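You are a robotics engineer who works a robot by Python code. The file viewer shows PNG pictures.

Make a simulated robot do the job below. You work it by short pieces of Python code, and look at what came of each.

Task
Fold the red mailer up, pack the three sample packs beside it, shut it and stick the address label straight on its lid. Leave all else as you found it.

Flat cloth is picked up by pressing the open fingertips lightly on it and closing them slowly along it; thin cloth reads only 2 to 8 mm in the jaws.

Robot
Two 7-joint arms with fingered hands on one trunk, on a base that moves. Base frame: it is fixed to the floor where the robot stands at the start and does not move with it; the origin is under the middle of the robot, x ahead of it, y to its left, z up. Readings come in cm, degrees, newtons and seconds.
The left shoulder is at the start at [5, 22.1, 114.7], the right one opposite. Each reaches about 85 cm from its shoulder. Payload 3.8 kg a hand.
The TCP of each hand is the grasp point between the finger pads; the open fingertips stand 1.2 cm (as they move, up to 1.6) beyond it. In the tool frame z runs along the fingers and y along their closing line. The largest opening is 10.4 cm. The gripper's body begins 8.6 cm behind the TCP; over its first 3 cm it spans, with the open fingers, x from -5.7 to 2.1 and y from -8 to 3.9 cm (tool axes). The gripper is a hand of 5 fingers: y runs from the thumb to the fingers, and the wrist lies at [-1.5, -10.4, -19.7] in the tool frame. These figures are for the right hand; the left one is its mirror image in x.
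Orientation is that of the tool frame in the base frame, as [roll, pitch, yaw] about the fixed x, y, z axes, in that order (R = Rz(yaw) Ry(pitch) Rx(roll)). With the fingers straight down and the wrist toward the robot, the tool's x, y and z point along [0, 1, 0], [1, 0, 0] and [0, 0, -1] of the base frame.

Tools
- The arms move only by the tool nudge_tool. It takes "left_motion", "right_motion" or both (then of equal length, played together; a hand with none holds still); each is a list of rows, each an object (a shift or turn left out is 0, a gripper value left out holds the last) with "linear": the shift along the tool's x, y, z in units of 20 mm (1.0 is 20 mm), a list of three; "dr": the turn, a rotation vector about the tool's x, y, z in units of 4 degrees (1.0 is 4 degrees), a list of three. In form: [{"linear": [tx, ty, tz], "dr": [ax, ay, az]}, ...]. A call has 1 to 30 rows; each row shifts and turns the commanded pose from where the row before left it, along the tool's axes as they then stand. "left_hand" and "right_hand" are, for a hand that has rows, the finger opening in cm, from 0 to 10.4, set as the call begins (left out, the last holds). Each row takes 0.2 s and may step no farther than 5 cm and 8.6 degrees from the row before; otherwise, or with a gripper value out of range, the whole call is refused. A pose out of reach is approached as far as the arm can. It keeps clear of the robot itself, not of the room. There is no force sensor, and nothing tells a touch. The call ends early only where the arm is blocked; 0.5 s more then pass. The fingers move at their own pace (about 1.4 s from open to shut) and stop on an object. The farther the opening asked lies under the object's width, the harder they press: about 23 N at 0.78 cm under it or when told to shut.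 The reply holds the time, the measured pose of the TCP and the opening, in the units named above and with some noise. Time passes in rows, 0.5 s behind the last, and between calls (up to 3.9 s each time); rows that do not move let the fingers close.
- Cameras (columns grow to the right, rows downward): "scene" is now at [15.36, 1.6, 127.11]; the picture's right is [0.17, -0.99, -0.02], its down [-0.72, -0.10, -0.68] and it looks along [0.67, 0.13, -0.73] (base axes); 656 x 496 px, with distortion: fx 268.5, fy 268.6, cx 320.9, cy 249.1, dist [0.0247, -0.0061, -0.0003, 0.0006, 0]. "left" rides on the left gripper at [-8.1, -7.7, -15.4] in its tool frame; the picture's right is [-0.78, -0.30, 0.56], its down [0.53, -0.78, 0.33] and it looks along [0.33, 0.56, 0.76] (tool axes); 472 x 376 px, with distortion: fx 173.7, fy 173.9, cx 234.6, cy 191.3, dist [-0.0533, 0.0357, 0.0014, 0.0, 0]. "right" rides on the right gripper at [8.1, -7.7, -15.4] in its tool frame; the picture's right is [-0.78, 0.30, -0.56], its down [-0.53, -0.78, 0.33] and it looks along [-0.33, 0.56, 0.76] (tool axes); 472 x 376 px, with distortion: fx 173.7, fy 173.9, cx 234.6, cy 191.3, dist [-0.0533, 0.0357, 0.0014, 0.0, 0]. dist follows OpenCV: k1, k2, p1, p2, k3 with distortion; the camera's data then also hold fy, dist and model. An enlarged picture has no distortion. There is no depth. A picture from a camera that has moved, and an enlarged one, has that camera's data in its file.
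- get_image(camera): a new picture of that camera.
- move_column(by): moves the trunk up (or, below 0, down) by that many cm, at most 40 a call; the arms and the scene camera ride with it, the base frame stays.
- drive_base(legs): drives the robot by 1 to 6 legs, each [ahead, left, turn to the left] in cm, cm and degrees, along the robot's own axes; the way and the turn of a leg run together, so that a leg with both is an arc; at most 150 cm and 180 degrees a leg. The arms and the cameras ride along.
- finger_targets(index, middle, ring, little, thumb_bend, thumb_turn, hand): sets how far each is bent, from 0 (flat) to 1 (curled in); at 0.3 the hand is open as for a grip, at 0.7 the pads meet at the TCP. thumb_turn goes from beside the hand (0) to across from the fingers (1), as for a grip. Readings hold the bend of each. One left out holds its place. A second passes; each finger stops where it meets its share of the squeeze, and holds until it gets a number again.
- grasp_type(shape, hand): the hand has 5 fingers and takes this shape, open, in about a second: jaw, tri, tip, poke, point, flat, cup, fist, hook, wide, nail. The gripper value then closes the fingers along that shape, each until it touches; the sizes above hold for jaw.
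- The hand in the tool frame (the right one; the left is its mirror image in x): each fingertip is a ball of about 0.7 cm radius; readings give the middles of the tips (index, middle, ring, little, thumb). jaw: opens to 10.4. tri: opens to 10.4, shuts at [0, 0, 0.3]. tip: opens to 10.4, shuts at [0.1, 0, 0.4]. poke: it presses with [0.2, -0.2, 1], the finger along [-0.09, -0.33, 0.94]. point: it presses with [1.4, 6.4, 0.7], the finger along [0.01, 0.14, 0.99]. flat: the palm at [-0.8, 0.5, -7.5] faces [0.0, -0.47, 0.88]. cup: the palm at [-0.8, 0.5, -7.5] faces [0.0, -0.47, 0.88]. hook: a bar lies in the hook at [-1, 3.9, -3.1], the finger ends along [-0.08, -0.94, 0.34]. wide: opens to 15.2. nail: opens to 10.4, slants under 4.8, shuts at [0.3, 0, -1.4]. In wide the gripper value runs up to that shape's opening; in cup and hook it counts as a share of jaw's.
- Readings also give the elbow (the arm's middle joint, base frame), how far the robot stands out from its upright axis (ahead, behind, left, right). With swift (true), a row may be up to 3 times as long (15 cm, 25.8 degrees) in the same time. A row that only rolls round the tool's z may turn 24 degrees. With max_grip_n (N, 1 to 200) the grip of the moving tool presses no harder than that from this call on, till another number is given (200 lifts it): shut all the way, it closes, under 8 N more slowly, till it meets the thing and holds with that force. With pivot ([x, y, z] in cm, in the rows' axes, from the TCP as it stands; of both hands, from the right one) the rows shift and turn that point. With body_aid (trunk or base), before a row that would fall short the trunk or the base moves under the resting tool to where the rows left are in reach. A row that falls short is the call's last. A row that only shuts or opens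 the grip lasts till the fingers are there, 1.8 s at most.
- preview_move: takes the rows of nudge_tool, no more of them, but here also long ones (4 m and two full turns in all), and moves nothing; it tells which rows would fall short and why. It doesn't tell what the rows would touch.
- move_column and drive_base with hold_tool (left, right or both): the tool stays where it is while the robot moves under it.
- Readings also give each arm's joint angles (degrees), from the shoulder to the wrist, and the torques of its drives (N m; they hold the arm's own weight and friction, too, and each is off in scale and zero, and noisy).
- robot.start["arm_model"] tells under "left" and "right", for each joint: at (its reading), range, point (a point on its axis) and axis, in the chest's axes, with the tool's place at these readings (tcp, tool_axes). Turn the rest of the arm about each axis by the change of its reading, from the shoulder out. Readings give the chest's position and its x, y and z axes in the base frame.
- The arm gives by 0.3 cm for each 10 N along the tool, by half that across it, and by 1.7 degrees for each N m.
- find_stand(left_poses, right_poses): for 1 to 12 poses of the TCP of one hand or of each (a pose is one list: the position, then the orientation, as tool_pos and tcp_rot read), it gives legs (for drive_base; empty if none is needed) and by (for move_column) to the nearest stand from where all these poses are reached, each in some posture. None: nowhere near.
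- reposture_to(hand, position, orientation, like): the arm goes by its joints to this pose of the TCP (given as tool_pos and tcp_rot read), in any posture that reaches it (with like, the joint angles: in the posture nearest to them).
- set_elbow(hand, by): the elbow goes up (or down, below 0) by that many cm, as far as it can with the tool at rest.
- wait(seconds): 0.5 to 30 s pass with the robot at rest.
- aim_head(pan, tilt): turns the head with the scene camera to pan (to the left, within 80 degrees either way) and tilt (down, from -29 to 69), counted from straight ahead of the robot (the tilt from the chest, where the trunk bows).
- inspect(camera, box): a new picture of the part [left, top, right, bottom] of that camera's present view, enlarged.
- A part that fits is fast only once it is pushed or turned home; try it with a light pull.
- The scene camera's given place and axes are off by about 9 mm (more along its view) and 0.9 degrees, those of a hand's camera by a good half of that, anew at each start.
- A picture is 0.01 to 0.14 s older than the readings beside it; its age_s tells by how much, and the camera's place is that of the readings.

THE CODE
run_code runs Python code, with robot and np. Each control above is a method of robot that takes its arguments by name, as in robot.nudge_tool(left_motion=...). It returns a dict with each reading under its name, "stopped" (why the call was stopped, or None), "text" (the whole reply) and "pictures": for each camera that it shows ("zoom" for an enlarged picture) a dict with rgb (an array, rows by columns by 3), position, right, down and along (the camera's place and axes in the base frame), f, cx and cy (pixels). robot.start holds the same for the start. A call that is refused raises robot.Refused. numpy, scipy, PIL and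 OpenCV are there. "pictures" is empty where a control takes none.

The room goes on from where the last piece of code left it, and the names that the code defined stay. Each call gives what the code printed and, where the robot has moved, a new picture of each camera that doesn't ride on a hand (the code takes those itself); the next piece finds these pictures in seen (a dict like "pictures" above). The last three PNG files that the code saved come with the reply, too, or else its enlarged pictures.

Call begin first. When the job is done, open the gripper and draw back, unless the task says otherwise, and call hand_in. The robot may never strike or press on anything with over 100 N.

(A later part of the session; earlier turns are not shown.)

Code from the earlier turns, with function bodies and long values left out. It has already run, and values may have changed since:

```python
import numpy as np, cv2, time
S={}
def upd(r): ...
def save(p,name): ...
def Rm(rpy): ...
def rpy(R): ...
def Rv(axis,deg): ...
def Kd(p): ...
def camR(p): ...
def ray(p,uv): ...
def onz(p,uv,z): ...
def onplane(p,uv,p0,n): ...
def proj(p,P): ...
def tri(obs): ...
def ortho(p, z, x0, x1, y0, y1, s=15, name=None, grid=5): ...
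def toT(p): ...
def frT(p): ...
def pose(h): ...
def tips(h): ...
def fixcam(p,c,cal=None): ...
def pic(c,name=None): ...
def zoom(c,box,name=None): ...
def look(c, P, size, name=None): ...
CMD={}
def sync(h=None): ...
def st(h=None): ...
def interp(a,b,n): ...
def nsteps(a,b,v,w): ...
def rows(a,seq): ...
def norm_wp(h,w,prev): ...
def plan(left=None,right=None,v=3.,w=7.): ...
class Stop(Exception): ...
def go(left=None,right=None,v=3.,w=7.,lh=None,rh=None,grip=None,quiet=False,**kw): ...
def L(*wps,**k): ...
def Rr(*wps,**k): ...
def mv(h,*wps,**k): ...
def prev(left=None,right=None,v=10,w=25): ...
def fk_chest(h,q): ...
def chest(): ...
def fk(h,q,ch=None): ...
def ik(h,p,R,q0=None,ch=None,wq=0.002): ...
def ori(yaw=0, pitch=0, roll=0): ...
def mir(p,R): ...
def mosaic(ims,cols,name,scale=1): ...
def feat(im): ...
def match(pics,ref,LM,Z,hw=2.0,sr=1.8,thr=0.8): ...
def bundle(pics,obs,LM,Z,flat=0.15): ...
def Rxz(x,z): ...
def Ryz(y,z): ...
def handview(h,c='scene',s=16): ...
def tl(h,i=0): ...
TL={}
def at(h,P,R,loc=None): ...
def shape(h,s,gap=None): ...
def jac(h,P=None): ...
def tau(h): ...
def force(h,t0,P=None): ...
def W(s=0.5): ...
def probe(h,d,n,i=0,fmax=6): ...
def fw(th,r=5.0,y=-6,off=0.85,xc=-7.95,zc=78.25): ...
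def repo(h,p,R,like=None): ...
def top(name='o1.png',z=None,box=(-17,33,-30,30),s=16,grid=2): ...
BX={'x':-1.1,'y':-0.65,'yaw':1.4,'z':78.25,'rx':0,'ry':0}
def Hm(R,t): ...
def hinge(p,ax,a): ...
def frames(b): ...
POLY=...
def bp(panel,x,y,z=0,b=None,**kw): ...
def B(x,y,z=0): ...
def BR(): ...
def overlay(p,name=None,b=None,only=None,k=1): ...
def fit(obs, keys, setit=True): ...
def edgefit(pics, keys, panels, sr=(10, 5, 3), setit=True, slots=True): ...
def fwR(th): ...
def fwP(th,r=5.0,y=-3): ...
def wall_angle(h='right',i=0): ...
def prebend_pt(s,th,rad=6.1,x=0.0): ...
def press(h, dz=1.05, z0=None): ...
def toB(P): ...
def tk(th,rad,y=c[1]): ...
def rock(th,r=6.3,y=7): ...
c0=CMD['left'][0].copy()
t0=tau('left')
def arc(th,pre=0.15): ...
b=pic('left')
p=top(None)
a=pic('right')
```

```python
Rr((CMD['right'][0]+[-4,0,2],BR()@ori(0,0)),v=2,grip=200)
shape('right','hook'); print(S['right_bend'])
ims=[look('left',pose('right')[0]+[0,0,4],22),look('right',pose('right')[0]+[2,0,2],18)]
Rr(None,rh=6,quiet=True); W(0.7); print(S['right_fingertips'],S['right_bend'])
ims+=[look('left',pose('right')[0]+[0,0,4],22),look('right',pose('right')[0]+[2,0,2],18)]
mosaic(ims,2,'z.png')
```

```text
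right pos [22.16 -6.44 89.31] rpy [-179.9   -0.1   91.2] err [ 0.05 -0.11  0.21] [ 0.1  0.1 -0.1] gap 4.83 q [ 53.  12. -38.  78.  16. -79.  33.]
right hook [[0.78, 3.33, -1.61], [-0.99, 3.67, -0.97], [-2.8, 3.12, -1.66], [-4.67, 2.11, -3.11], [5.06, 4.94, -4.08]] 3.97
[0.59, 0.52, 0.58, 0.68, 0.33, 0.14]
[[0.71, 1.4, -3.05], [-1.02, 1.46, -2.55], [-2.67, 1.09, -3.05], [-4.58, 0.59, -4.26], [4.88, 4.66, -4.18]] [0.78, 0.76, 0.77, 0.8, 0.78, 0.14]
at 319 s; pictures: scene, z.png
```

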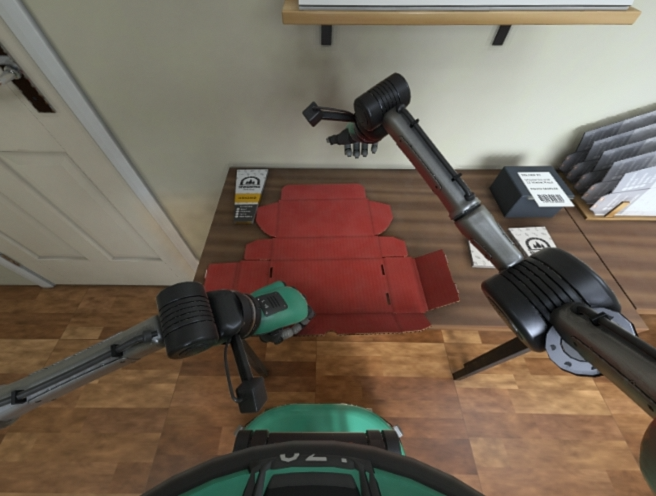

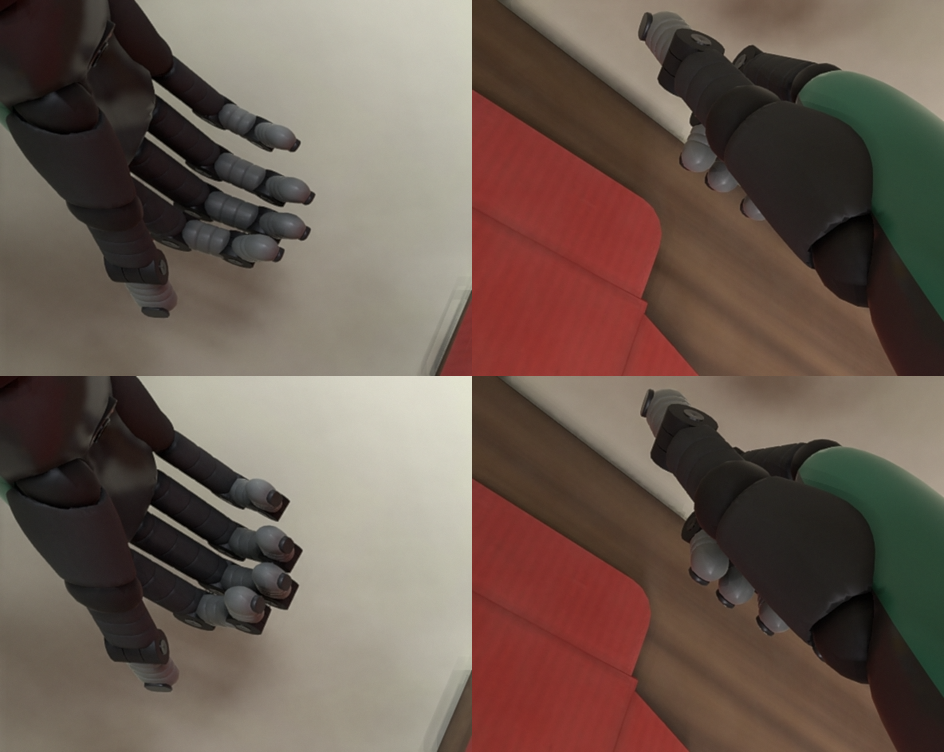

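```python
Rr(None,rh=10.4,quiet=True); W(0.7); TL['right']=tl('right',0); print(S['right_fingertips'])
Rh=BR()@ori(0,0)
Rr(at('right',[30.6,-7.3,87],Rh),at('right',[30.6,-7.3,80.8],Rh),v=1.5)
Rr(at('right',[27.3,-7.3,80.8],Rh),v=1)
Rr(at('right',[27.3,-7.3,81.3],Rh),v=0.5)
a=look('right',tips('right')[0],20); b=look('left',tips('right')[0],25)
L(arc(47),arc(52),arc(57),arc(62,0),arc(66,-0.3),arc(66,-4),v=0.6)
mosaic([a,b,look('right',tips('right')[0],20),look('left',tips('right')[0],25)],2,'z.png')
```

```text
[[0.83, 3.29, -1.59], [-1.08, 3.72, -1.01], [-2.9, 3.02, -1.61], [-4.72, 2.23, -2.91], [4.88, 4.66, -4.18]]
right pos [27.16 -8.33 79.25] rpy [-179.9   -0.1   91.2] err [-0.17 -0.12  0.04] [ 0.1  0.1 -0.1] gap 4.0 q [ 56.   6. -38.  50.  16. -58.  27.]
right pos [23.96 -8.29 79.25] rpy [180.    0.   91.2] err [-0.07 -0.08  0.04] [ 0.  -0.  -0.1] gap 4.0 q [ 50.  11. -40.  65.  15. -63.  32.]
right pos [23.95 -8.28 79.91] rpy [180.   -0.1  91.2] err [-0.08 -0.07  0.2 ] [ 0.1  0.  -0.1] gap 4.0 q [ 50.  11. -40.  66.  15. -64.  31.]
left pos [-10.63   5.78  86.87] rpy [180.    0.1  36.3] err [ 0.09 -0.09 -0.02] [-0.1  0.1  0.1] gap 0.01 q [ 23.  48. -45. 142.  39. -72.  14.]
at 328 s; pictures: scene, z.png
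```

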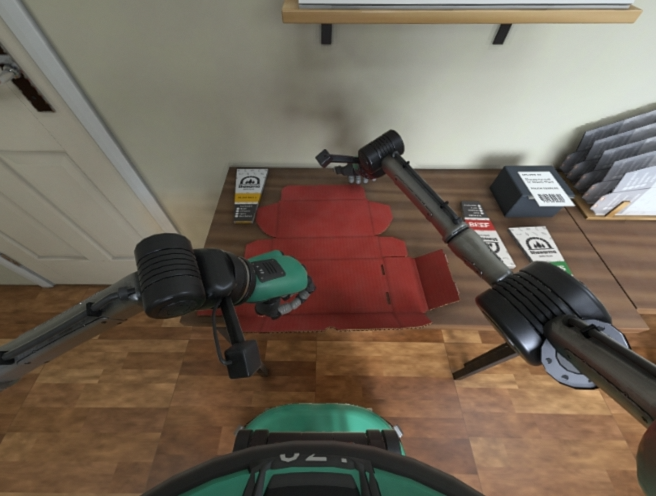

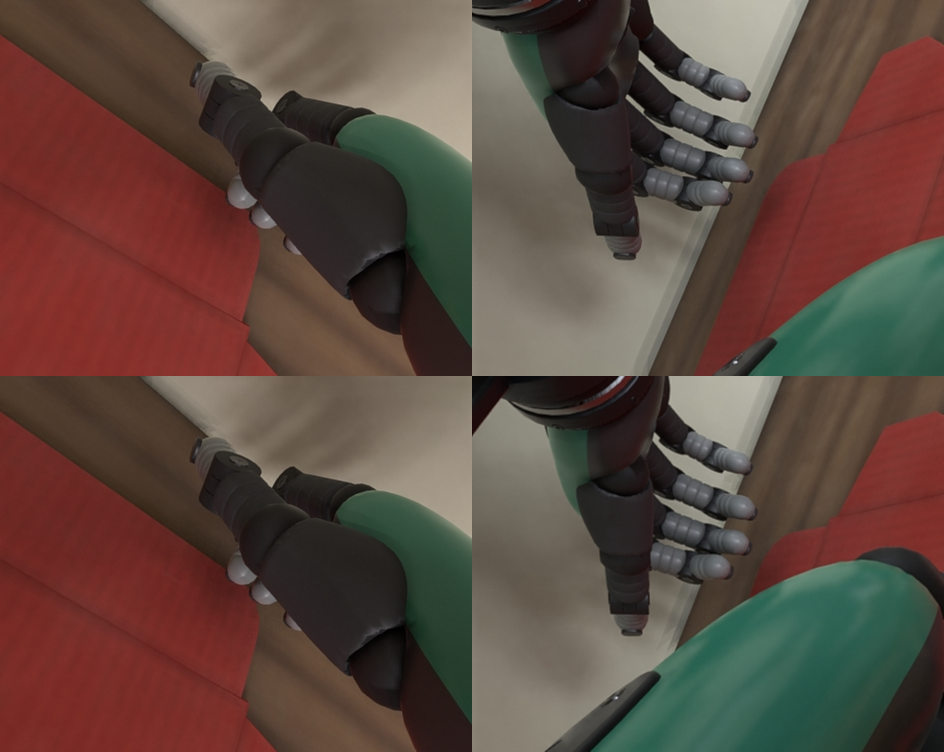

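```python
BX.update(ry=0,z=78.25,back=0,lid=0,front=44)
p=top(None); b=pic('left')
edgefit([p,b],['x','y','yaw','front'],list(POLY)); mosaic([overlay(p),overlay(b,k=1.33)],2,'z.png')
```

```text
{'x': -1.87, 'y': -0.85, 'yaw': 1.59, 'front': 43.61} n 252 med px 0.4
at 328 s; pictures: z.png
```

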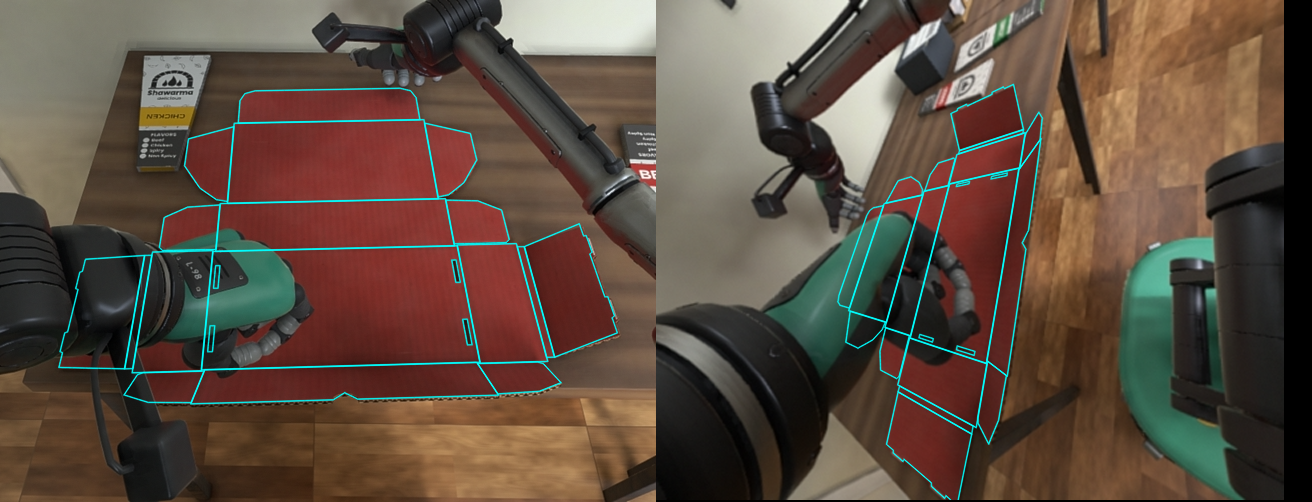

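```python
Rr(at('right',[30.5,-7.3,81.3],Rh),at('right',[30.5,-7.3,79.6],Rh),v=1.5)
L(arc(50,-2),arc(48,-0.2),v=1)
go(left=[arc(44,0.2),arc(38,0.25),arc(33,0.25),arc(28,0.25),None,None,None,None,None],right=[None,None,None,None,None,None,at('right',[29,-7.3,79.6],Rh),at('right',[27.2,-7.3,79.6],Rh),at('right',[27.2,-7.3,80.6],Rh)],v=2)
a=look('right',tips('right')[0],20); p=top(None)
mosaic([p,a],2,'z.png')
```

```text
right pos [27.25 -8.39 78.19] rpy [-179.9    0.    91.2] err [ 0.02 -0.19  0.18] [-0.   0.1 -0.1] gap 4.0 q [ 56.   6. -39.  49.  16. -56.  28.]
left pos [-12.39   5.74  81.93] rpy [-179.9    0.1   36.3] err [-0.02 -0.08 -0.08] [0.  0.1 0.1] gap 0.01 q [ 16.  50. -49. 140.  31. -65.  14.]
left pos [-13.64   5.7   79.87] rpy [-179.9    0.1   36.3] err [ 0.08 -0.08  0.03] [0.  0.1 0.1] gap 0.01 q [ 13.  50. -51. 139.  27. -62.  14.]
right pos [23.75 -8.34 79.11] rpy [-179.9    0.1   91.1] err [-0.18 -0.13  0.1 ] [-0.1  0.1 -0.2] gap 4.0 q [ 49.  11. -39.  65.  14. -63.  31.]
at 333 s; pictures: scene, z.png
```

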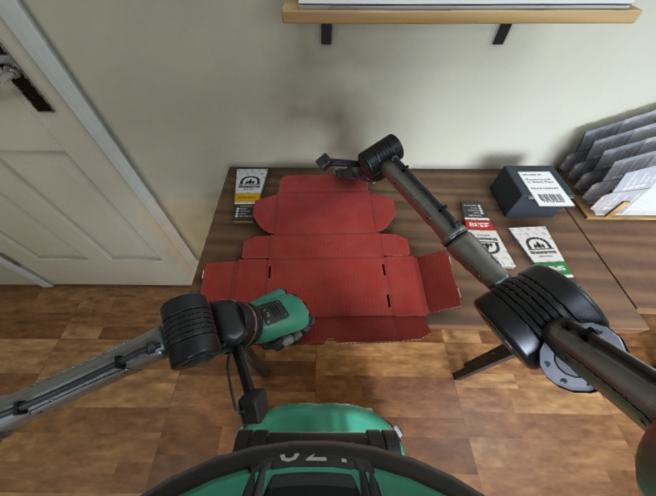

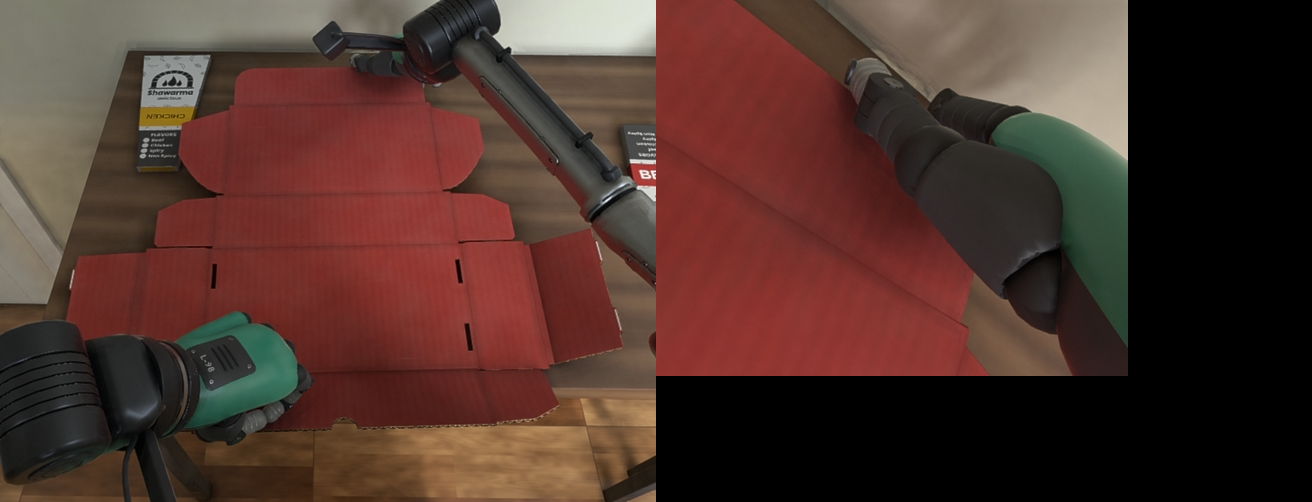

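```python
L(arc(28,-1),arc(40,-5),v=1.5,grip=200)
L((B(-1,3,9),BR()@ori(-70,0)))
shape('left','jaw',10.4)
L((B(-0.5,2,3.5),BR()@ori(-70,0)),v=2)
press('left',1.1)
p=top(None); a=pic('right'); BX.update(back=5,lid=3,front=25)
edgefit([p,a],['x','y','yaw','back','lid','front'],list(POLY),sr=(14,8,4,3)); mosaic([overlay(p),overlay(a,k=1.33)],2,'z.png'); print(toB(tips('right')[0]),bp('tuck',31,-6)-B(0,0,0))
```

```text
left pos [-12.97   5.8   84.95] rpy [180.    0.1  36.3] err [ 0.01 -0.01 -1.23] [-0.1  0.1  0.1] gap 0.01 q [ 18.  50. -47. 144.  34. -70.  15.]
left pos [-2.84  2.33 86.02] rpy [-179.9   -0.2   21.5] err [ 0.12  0.21 -1.23] [ 0.2 -0.1 -0.1] gap 0.01 q [ 37.  36. -49. 120.  55. -72.  -9.]
left jaw [[-0.56, 5.83, 0.26], [1.1, 5.96, 0.43], [2.73, 5.89, 0.03], [4.42, 5.71, -1.92], [0.02, -5.99, 0.27]] 10.18
left pos [-2.37  1.1  80.43] rpy [-179.9    0.    21.6] err [ 0.05 -0.04 -1.32] [0.1 0.  0. ] gap 10.18 q [ 34.  34. -52. 114.  50. -65. -12.]
press [  1.44  -3.14 -23.74] [-0.6  -4.73 79.19  0.94 -3.94 79.04 -4.43  6.79 78.82]
{'x': -2.93, 'y': -0.8, 'yaw': 1.33, 'back': 8.75, 'lid': 0.74, 'front': 42.36} n 198 med px 0.5
[29.56 -7.34  2.73] [30.81 -5.29  3.97]
at 342 s; pictures: scene, z.png
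```

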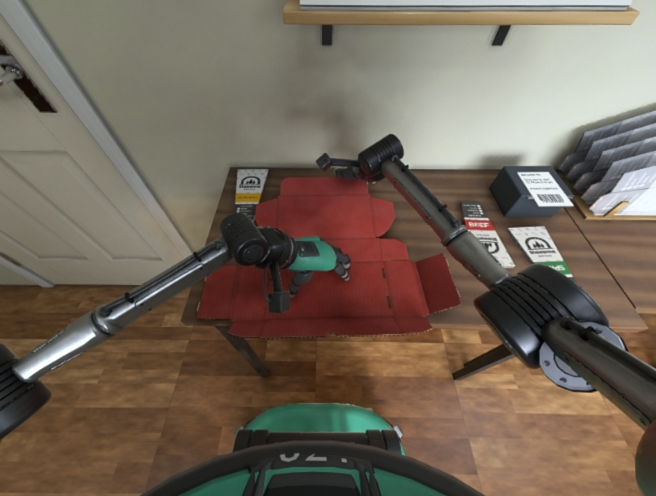

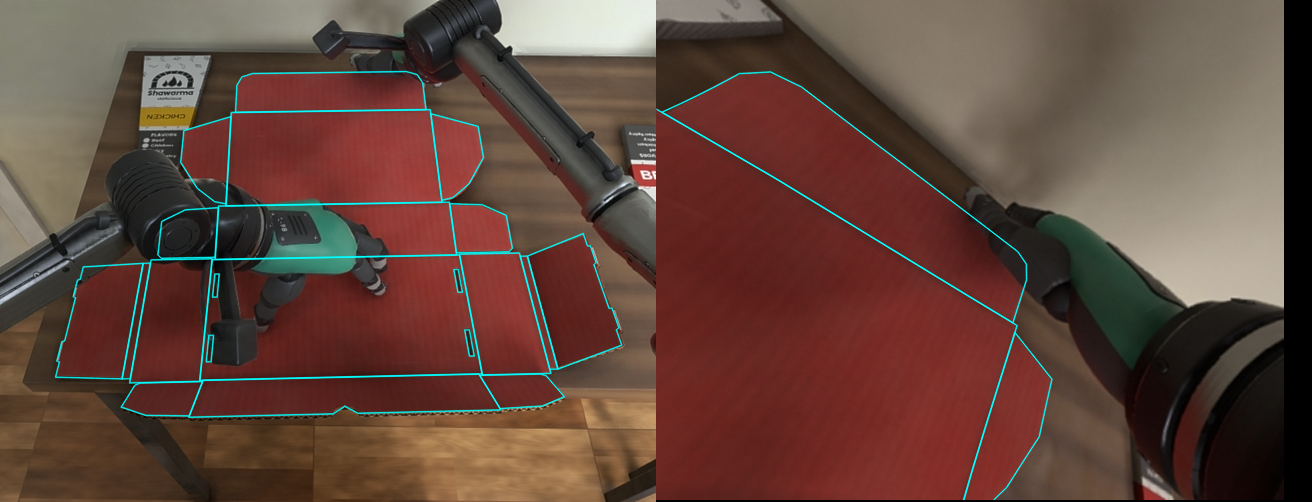

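```python
CMD['left']=(CMD['left'][0]+[0,0,-1.25],CMD['left'][1]); t0=tau('left')
L(CMD['left'][0]+[0,0,1.1],v=0.5); print(force('left',t0))
def hk(be,r=29.2,y=-7.3,pitch=None):
    lam=min(14,0.3*be)
    pt=np.interp(be,[10,45,75],[0,5,18]) if pitch is None else pitch
    return at('right',bp('tuck',r,y,-1.0,back=be,lid=lam,tuck=lam*0.25),BR()@ori(0,pt))
prev(right=[hk(b) for b in range(10,80,5)])
for b in (10,30,45,60,75):
    q,e=ik('right',*hk(b)); print(b,q,e,fk('right',q)[2][5])
```

```text
left pos [-2.3  1.2 79.3] rpy [178.3  -0.4  21.7] err [0.13 0.06 1.09] [-1.4 -1.   0.1] gap 9.81 q [ 32.  34. -52. 112.  50. -61. -14.]
[ 1.29 -4.3  15.28]
every row is in reach
right fingertips at the last pose, as now bent (base frame): [[57.7, 18.5, 101.0], [58.9, 17.0, 100.5], [58.9, 15.1, 100.9], [58.4, 12.9, 101.9], [56.7, 22.6, 103.8]]
10 [ 48.53  12.2  -38.58  69.37  14.88 -66.14  31.34] 9.925479629913067e-05 [ 12.46 -10.08 100.25]
30 [ 46.77  17.5  -36.21  90.45  15.48 -80.3   33.83] 0.0004422486328729607 [  7.91 -10.18 108.54]
45 [ 43.81  21.07 -34.25 107.05  15.48 -90.57  36.46] 0.0006333209487783847 [  2.2  -10.31 113.24]
60 [ 36.84  24.65 -33.24 123.41  10.33 -93.97  39.58] 0.0007866094549306448 [ -4.91 -10.48 114.39]
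75 [ 27.66  28.04 -33.69 138.17   2.02 -94.79  42.2 ] 0.0009394023398780874 [-12.25 -10.65 113.82]
at 343 s; pictures: scene
```

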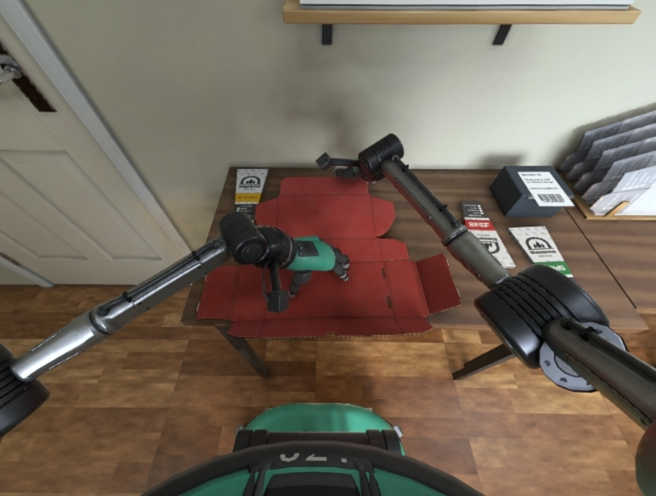

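```python
Rr(*[hk(b) for b in range(10,46,5)],v=1.2)
BX.update(back=45,lid=10,tuck=2)
p=top(None); a=pic('right'); b=pic('left')
edgefit([p,a,b],['x','y','yaw','back','lid','tuck'],list(POLY),sr=(20,10,5,3)); mosaic([overlay(p),overlay(a,k=1.33),overlay(b,k=1.33),p],2,'z.png')
def inpanel(n,P): return (np.linalg.inv(frames(BX)[n])@np.r_[P,1])[:3]
print(inpanel('tuck',tips('right')[0]),inpanel('tuck',tips('right')[1]))
```

```text
right pos [14.1  -8.6  94.57] rpy [174.9  -0.1  91.4] err [-0.19 -0.07  0.06] [ 0.1 -0.1  0.1] gap 4.01 q [ 44.  22. -35. 108.  16. -91.  37.]
{'x': -2.88, 'y': -0.87, 'yaw': 1.29, 'back': 40.89, 'lid': 19.64, 'tuck': 5.69} n 318 med px 0.72
[29.29 -7.35 -1.06] [28.91 -9.18 -1.74]
at 352 s; pictures: scene, z.png
```

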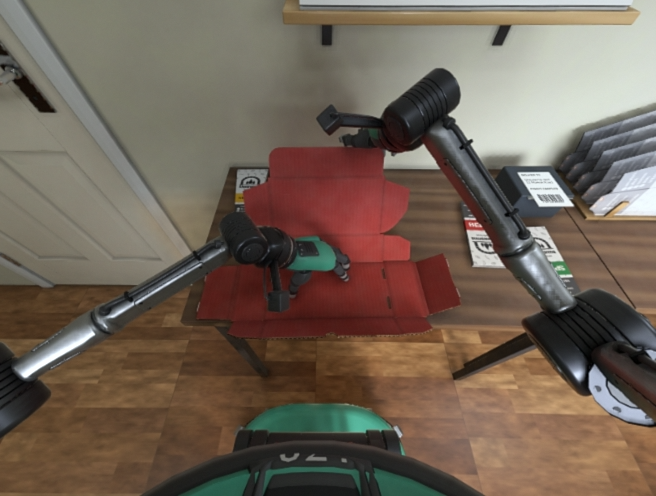

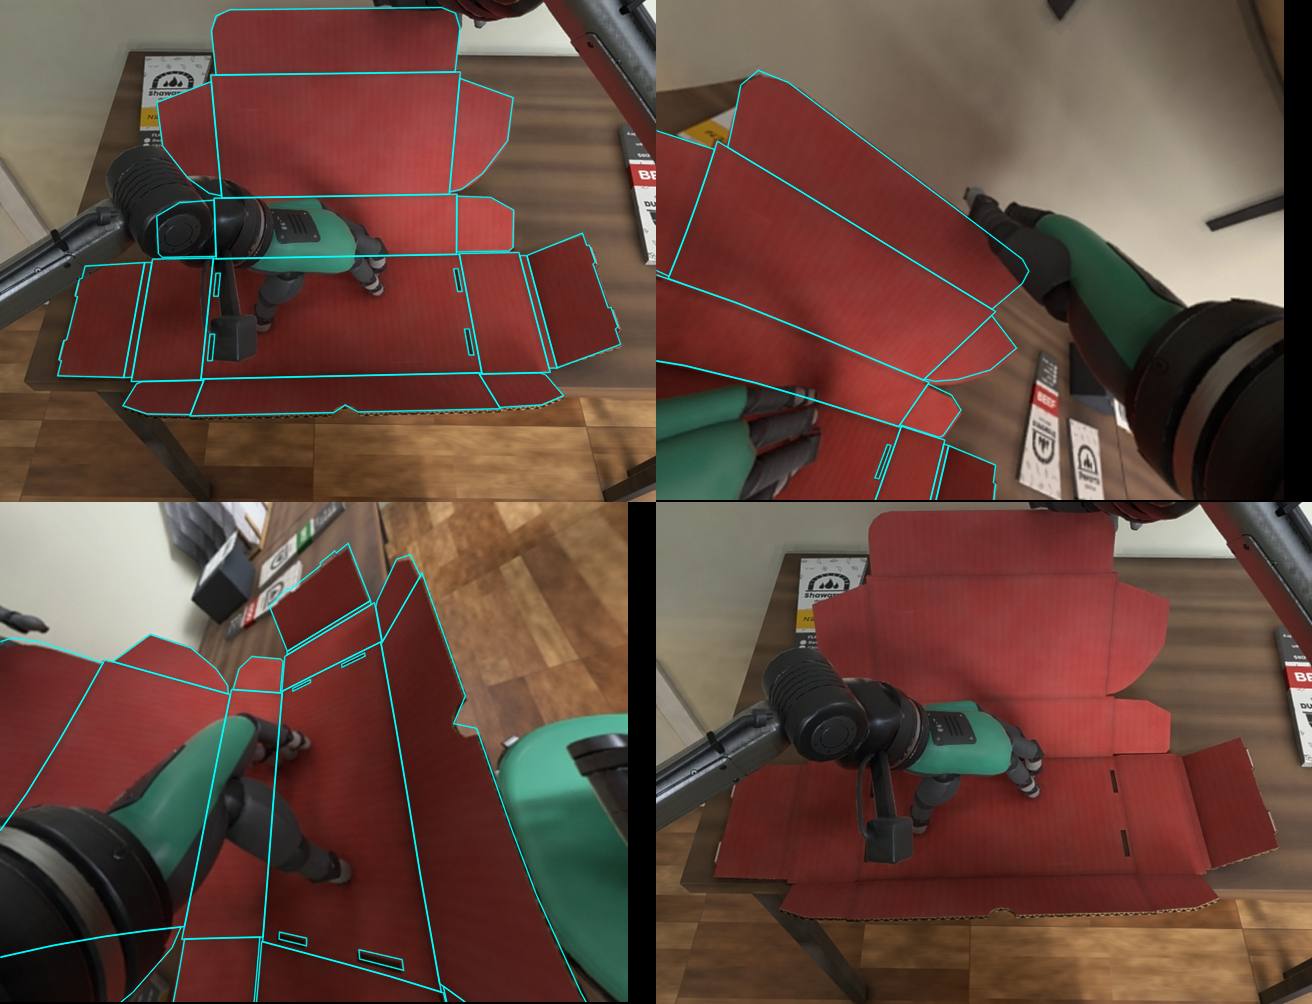

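```python
def hk(be,r=29.0,y=-7.3,pitch=None,lam=20):
    pt=np.interp(be,[10,41,75],[0,5,20]) if pitch is None else pitch
    return at('right',bp('tuck',r,y,-1.0,back=be,lid=lam,tuck=6),BR()@ori(0,pt))
def bigpic(c=None,size=75): return look('scene',B(0,0,9) if c is None else c,size)
for be in (56,71):
    Rr(*[hk(b) for b in (be-10,be-5,be)],v=1.2)
    BX.update(back=be)
    p=bigpic(); a=pic('right'); b=pic('left')
    edgefit([p,a,b],['back','lid','tuck'],['lid','tuck','wingR','wingL','earBR','earBL'],sr=(14,8,4,3))
    print(inpanel('tuck',tips('right')[0]))
    if BX['lid']>30: break
mosaic([overlay(p),overlay(a,k=1.33),overlay(b,k=1.33),p],2,'z.png')
```

```text
right pos [ 8.66 -8.63 97.05] rpy [168.3   0.1  91.2] err [-0.24  0.1   0.09] [-0.1 -0.1 -0.1] gap 3.96 q [ 37.  27. -35. 125.  11. -94.  42.]
{'back': 54.3, 'lid': 24.07, 'tuck': 1.29} n 131 med px 0.66
[29.23 -7.26 -0.92]
right pos [ 3.24 -8.76 98.12] rpy [161.9   0.1  91.4] err [-0.25  0.09  0.11] [-0.1  0.1  0.1] gap 3.98 q [ 30.  32. -37. 139.   3. -95.  47.]
{'back': 69.08, 'lid': 27.37, 'tuck': -8.15} n 138 med px 1.39
[29.46 -7.26 -1.14]
at 363 s; pictures: scene, z.png
```

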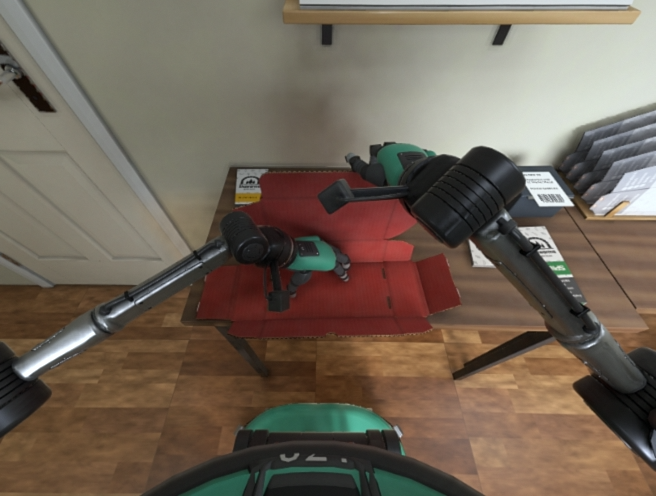

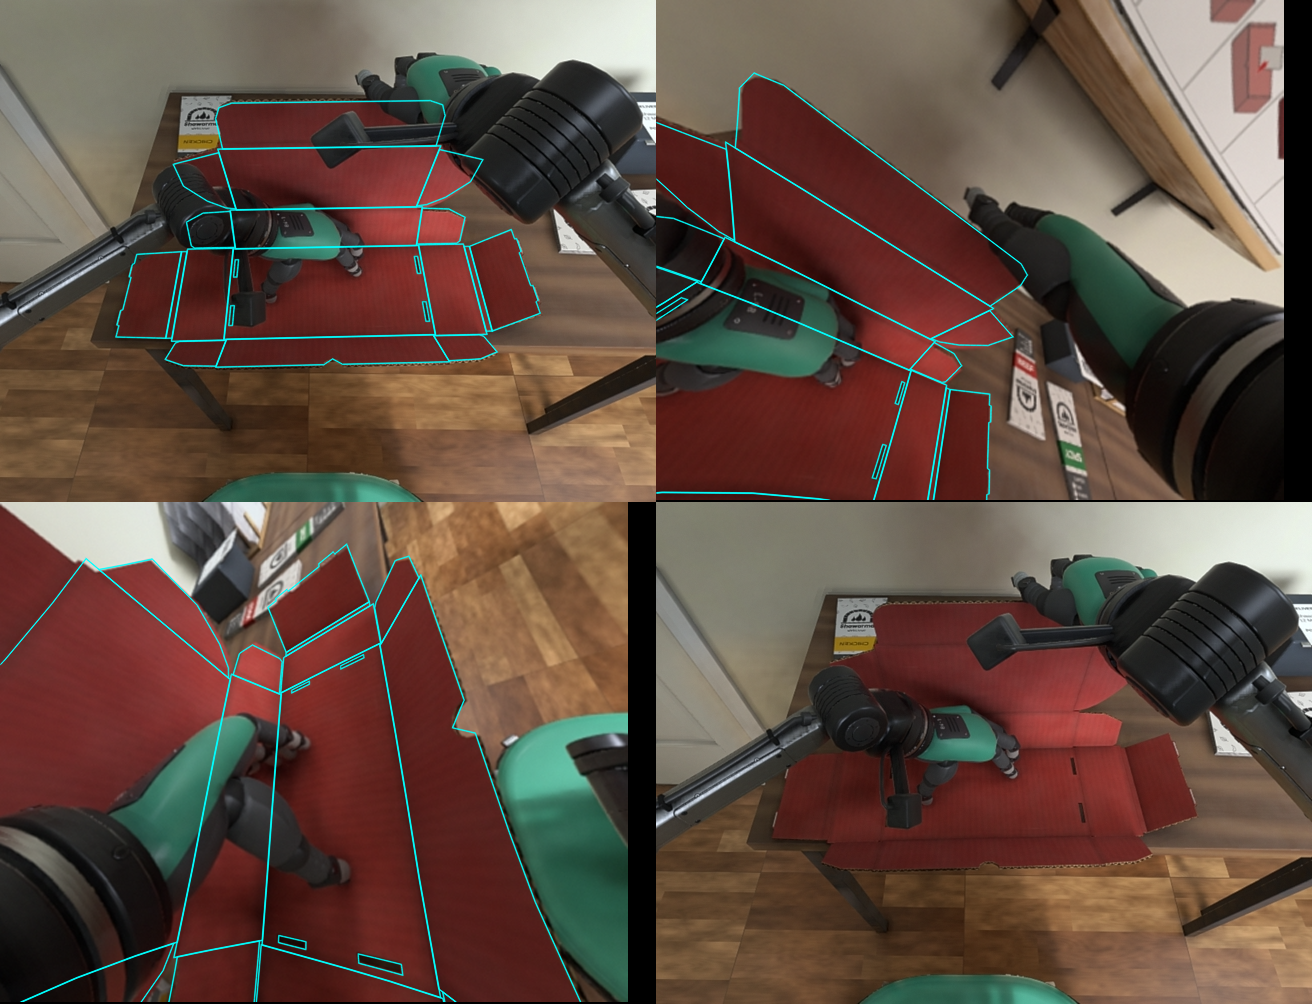

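```python
W(10)
Rr(*[hk(b,lam=l) for b,l in ((68,16),(64,12),(58,8),(52,4),(46,0),(40,0))],v=1.2)
BX.update(back=50,lid=2,tuck=0)
p=bigpic(); a=pic('right'); b=pic('left')
edgefit([p,a,b],['back','lid','tuck'],['lid','tuck','wingR','wingL','earBR','earBL'],sr=(24,14,8,4,3))
print(inpanel('tuck',tips('right')[0]))
mosaic([overlay(p),overlay(a,k=1.33),overlay(b,k=1.33),p],2,'z.png')
```

```text
right pos [18.11 -8.48 90.72] rpy [174.8  -0.   91. ] err [-0.21  0.05  0.24] [ 0.  -0.4 -0.3] gap 4.02 q [ 45.  20. -36.  96.  14. -82.  36.]
{'back': 43.31, 'lid': 1.26, 'tuck': -7.03} n 141 med px 0.53
[29.26 -7.33 -1.38]
at 381 s; pictures: scene, z.png
```

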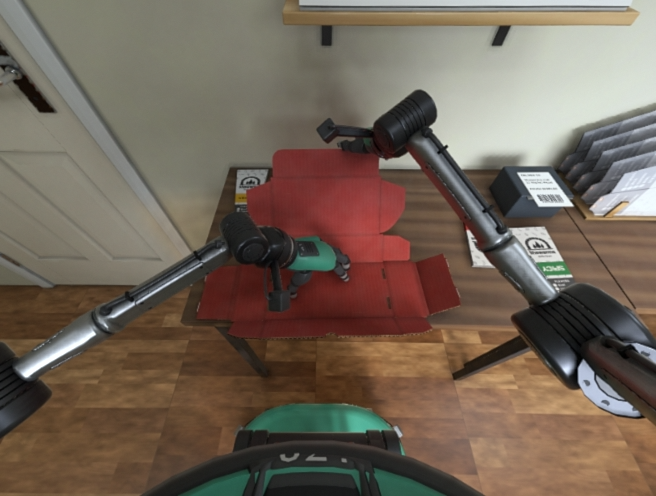

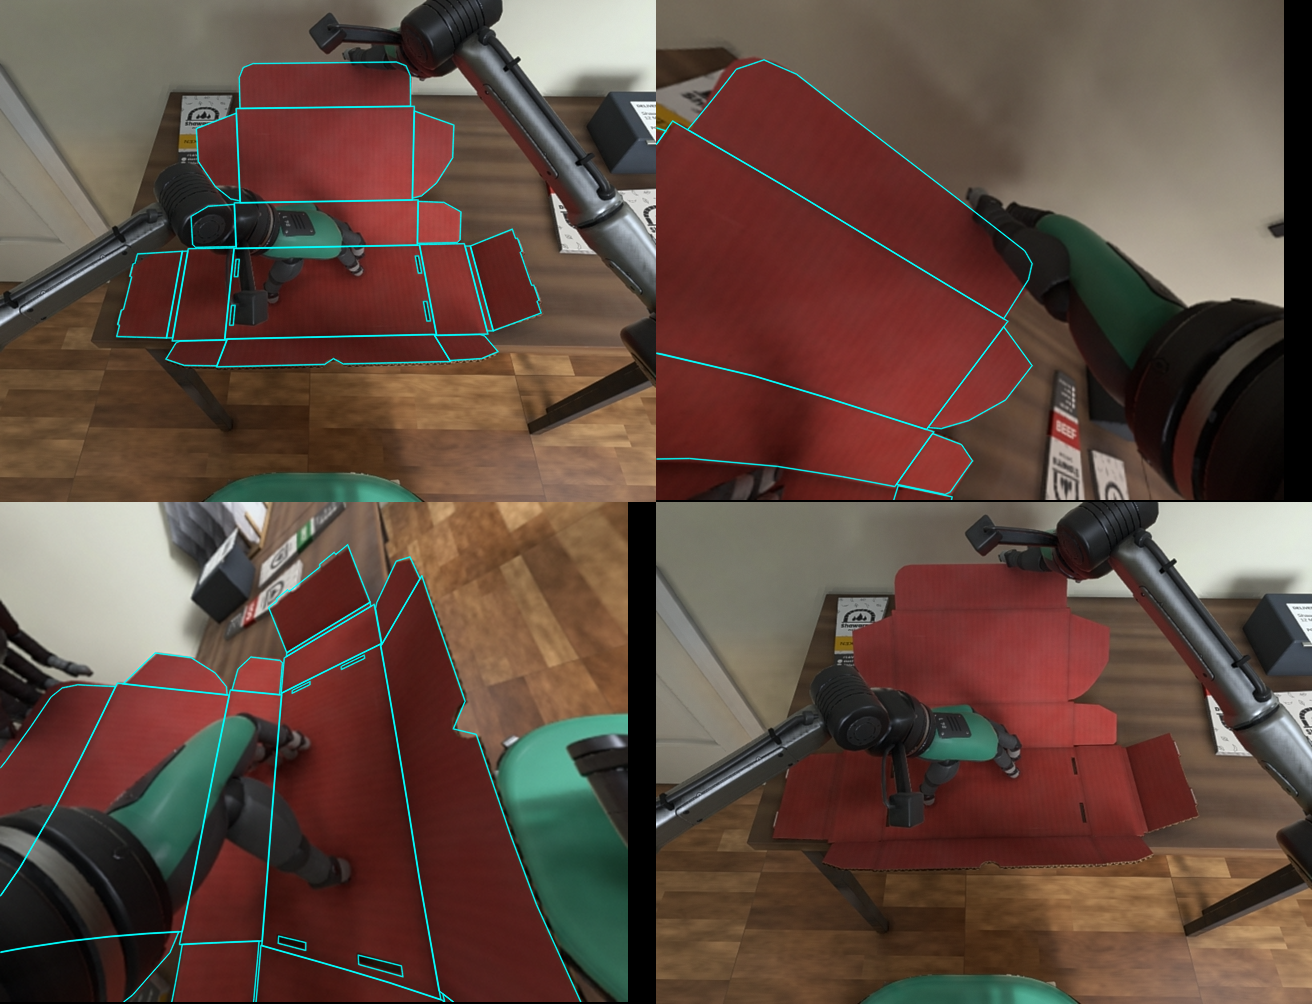

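```python
Rr(CMD['right'][0]+[2,0,1.5],CMD['right'][0]+[4,0,3.5],v=1)
Rr(CMD['right'][0]+[3,-14,0],v=2)
W(1)
p=bigpic(); a=pic('right'); b=pic('left')
edgefit([p,a,b],['back','lid','tuck'],['lid','tuck','wingR','wingL','earBR','earBL'],sr=(24,14,8,4,3))
mosaic([overlay(p),overlay(a,k=1.33),overlay(b,k=1.33),p],2,'z.png')
```

```text
right pos [22.3  -8.61 94.09] rpy [174.9   0.1  91.1] err [-0.03 -0.08  0.11] [-0.1 -0.3 -0.2] gap 4.02 q [ 53.  16. -35.  86.  16. -81.  32.]
right pos [ 25.08 -22.44  94.27] rpy [174.9   0.1  91. ] err [-0.24  0.08  0.29] [-0.1 -0.3 -0.3] gap 4.02 q [ 53.  28. -27.  81.  29. -74.  18.]
{'back': 46.27, 'lid': 0.37, 'tuck': -6.52} n 119 med px 0.55
at 391 s; pictures: scene, z.png
```

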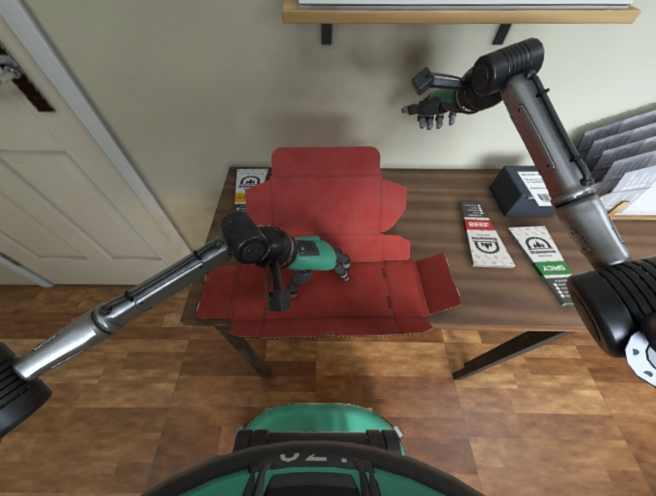

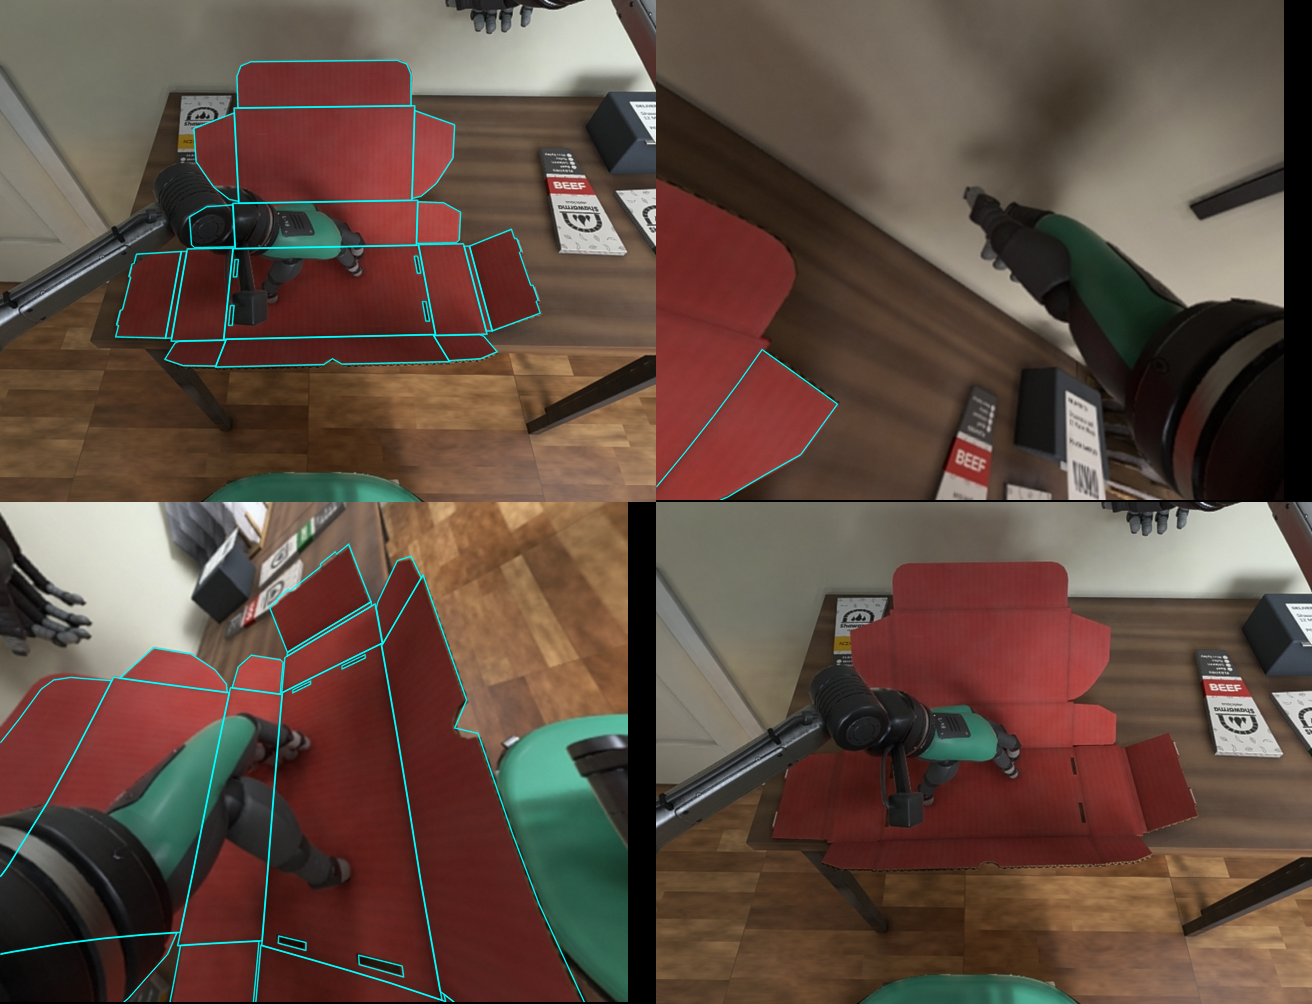

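```python
L(CMD['left'][0]+[0,0,0.4],v=0.5,quiet=True)
L(CMD['left'][0]+[1.6,0,0],v=0.5,quiet=True)
L(CMD['left'][0]+[0,0,3.5],v=1)
BX['x']+=1.5
RL2=BR()@ori(-25,0)
L((B(-1,10,9),BR()@ori(-55,0)),(B(-0.5,22.5,5),RL2),lh=7.6)
Rr(([14,-28,97],ori(0,12)))
r=upd(robot.drive_base(legs=[[-8,0,0]],hold_tool='both')); print(r['stopped'])
r=upd(robot.move_column(by=8,hold_tool='both')); print(r['stopped']); st(); sync(); print(chest()[0])
upd(robot.aim_head(pan=0,tilt=42))
upd(robot.finger_targets(thumb_bend=0.0,thumb_turn=0.0,hand='right')); print(S['right_fingertips'])
BX['tuck']=0
p=bigpic(); b=pic('left')
edgefit([p,b],['x','y','yaw','back','front'],list(POLY),sr=(14,8,4,3)); mosaic([overlay(p),overlay(b,k=1.33)],2,'z.png')
```

```text
left pos [-0.77  1.07 82.05] rpy [180.    0.1  21.5] err [ 0.06 -0.06 -0.06] [-0.   0.1 -0.1] gap 9.9 q [ 37.  32. -51. 112.  53. -67. -13.]
left pos [-2.02 21.38 82.95] rpy [180.   -0.1  66.4] err [ 0.37 -0.23 -0.3 ] [ 0.1 -0.   0.1] gap 7.59 q [  6.  67. -25. 132.  38. -56.  30.]
right pos [ 13.51 -28.05  96.78] rpy [167.9   0.   90.2] err [-0.49 -0.05 -0.22] [ 0.  -0.1  0.2] gap 4.02 q [ 27.  47. -11. 116.  34. -74.  26.]
None
None
left pos [-2.1  21.49 82.89] rpy [-179.8   -0.1   66.3] err [ 0.29 -0.12 -0.36] [0.2 0.1 0. ] gap 7.59 q [ 19.  47. -37. 103.  39. -51.  14.]
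right pos [ 13.67 -28.03  96.75] rpy [167.9   0.   90.2] err [-0.33 -0.03 -0.25] [ 0.  -0.1  0.2] gap 4.02 q [ 35.  36. -22.  87.  28. -59.  19.]
[-51.4    1.26 126.24]
[[0.76, 3.31, -1.67], [-1.08, 3.72, -1.01], [-2.79, 3.08, -1.52], [-4.72, 2.23, -2.91], [10.28, -0.55, -7.03]]
{'x': -2.15, 'y': -1.02, 'yaw': 1.99, 'back': 45.66, 'front': 42.49} n 202 med px 0.43
at 407 s; pictures: scene, z.png
```

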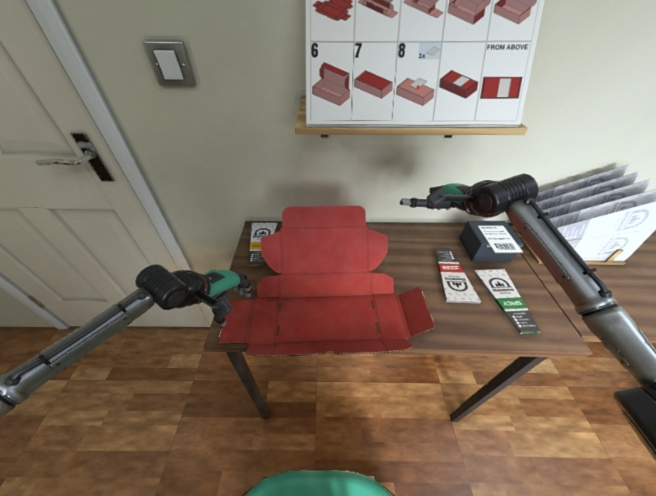

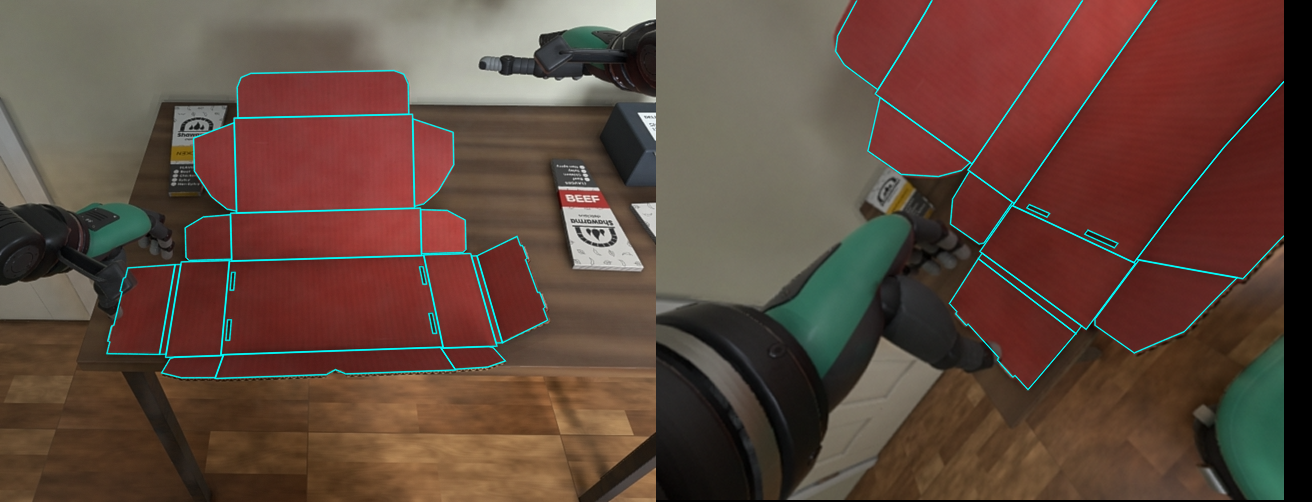

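```python
L((B(-0.3,22.6,3),RL2),v=2); press('left',1.1); print([toB(t) for t in tips('left')[[0,1,2,4]]])
TL['right']=tl('right',0)
def hk(be,lam,r=28.6,y=-7.3,n=-1.0):
    pt=np.interp(be+lam*0.7,[46,85,130],[5,12,10])
    return at('right',bp('tuck',r,y,n,back=be,lid=lam,tuck=lam*0.25),BR()@ori(0,pt))
wps=[hk(45,0,33,-22,-2),hk(45,0,33,-7.3,-2),hk(45,0,28.8,-7.3,-1.8)]
arcw=[hk(b,l) for b,l in ((46,0),(50,4),(55,8),(60,12),(65,16),(70,20),(75,20),(80,20),(85,20),(90,20),(95,20),(100,20),(105,20),(110,20),(115,20))]
prev(right=wps+arcw)
```

```text
left pos [-3.18 21.41 81.4 ] rpy [-179.9   -0.1   66.4] err [ 0.05 -0.15  0.15] [0.1 0.1 0.1] gap 7.59 q [ 16.  47. -38. 103.  37. -49.  15.]
press [ -1.22   0.27 -14.7 ] [ 0.75 19.18 79.01  1.29 20.76 79.04 -7.4  23.4  79.14]
[array([ 3.6 , 20.08,  0.76]), array([ 4.2 , 21.64,  0.79]), array([ 5.18, 22.96,  1.1 ]), array([-4.4 , 24.58,  0.89])]
every row is in reach
right fingertips at the last pose, as now bent (base frame): [[43.9, 12.6, 95.8], [45.1, 11.0, 95.2], [45.1, 9.2, 95.7], [44.9, 7.0, 96.9], [31.7, 18.1, 101.6]]
at 410 s; pictures: scene
```

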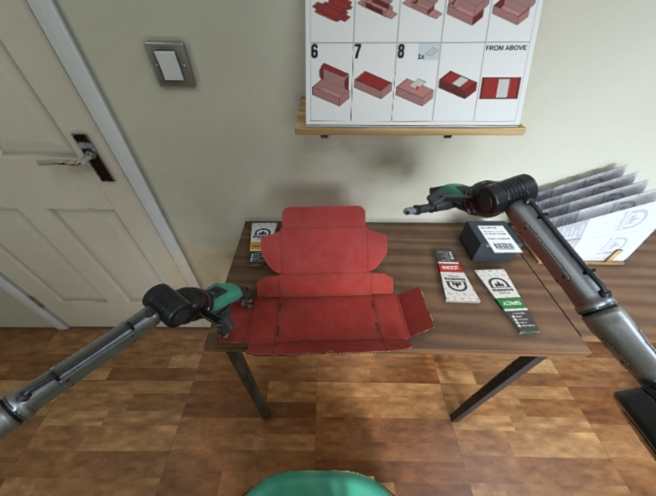

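```python
print(S['right_fingertips'])
def hk(be,lam,r=28.6,y=-7.3,n=-1.0):
    return at('right',bp('tuck',r,y,n,back=be,lid=lam,tuck=lam*0.25),BR()@ori(0,12))
wps=[hk(45,0,32.3,-22,-2),hk(45,0,32.3,-7.3,-2),hk(45,0,28.8,-7.3,-1.8)]
arcw=[hk(b,l) for b,l in ((46,0),(50,4),(55,8),(60,12),(65,16),(70,20),(75,20),(80,20),(85,20),(90,20))]
for w in wps: print(w[0]+w[1]@[-1.5,-10.4,-19.7])
Rr(*wps,v=2)
Rr(*arcw,v=1.2)
BX.update(back=90,lid=20,tuck=5)
p=bigpic(); a=pic('right'); b=pic('left')
edgefit([p,a,b],['x','y','yaw','back','lid','tuck'],list(POLY),sr=(14,8,4,3))
print(inpanel('tuck',tips('right')[0]))
mosaic([overlay(p),overlay(a,k=1.33),overlay(b,k=1.33),p],2,'z.png')
```

```text
[[0.76, 3.31, -1.67], [-1.08, 3.72, -1.01], [-2.79, 3.08, -1.52], [-4.72, 2.23, -2.91], [10.72, -4.59, -9.04]]
[  7.67 -24.95 109.9 ]
[  7.16 -10.26 109.9 ]
[  4.55 -10.35 107.57]
right pos [19.03 -8.32 90.52] rpy [168.1   0.   91.9] err [0.27 0.03 0.06] [-0.   0.1 -0.1] gap 13.11 q [ 47.   8. -36.  60.   7. -51.  31.]
right pos [-2.96 -9.   97.53] rpy [168.1  -0.1  91.9] err [0.14 0.12 0.1 ] [ 0.1  0.1 -0.1] gap 13.11 q [ 19.  28. -35. 125.   3. -82.  42.]
{'x': -2.22, 'y': -0.99, 'yaw': 1.84, 'back': 87.1, 'lid': 25.06, 'tuck': -3.34} n 272 med px 0.63
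[28.83 -7.22 -1.06]
at 420 s; pictures: scene, z.png
```

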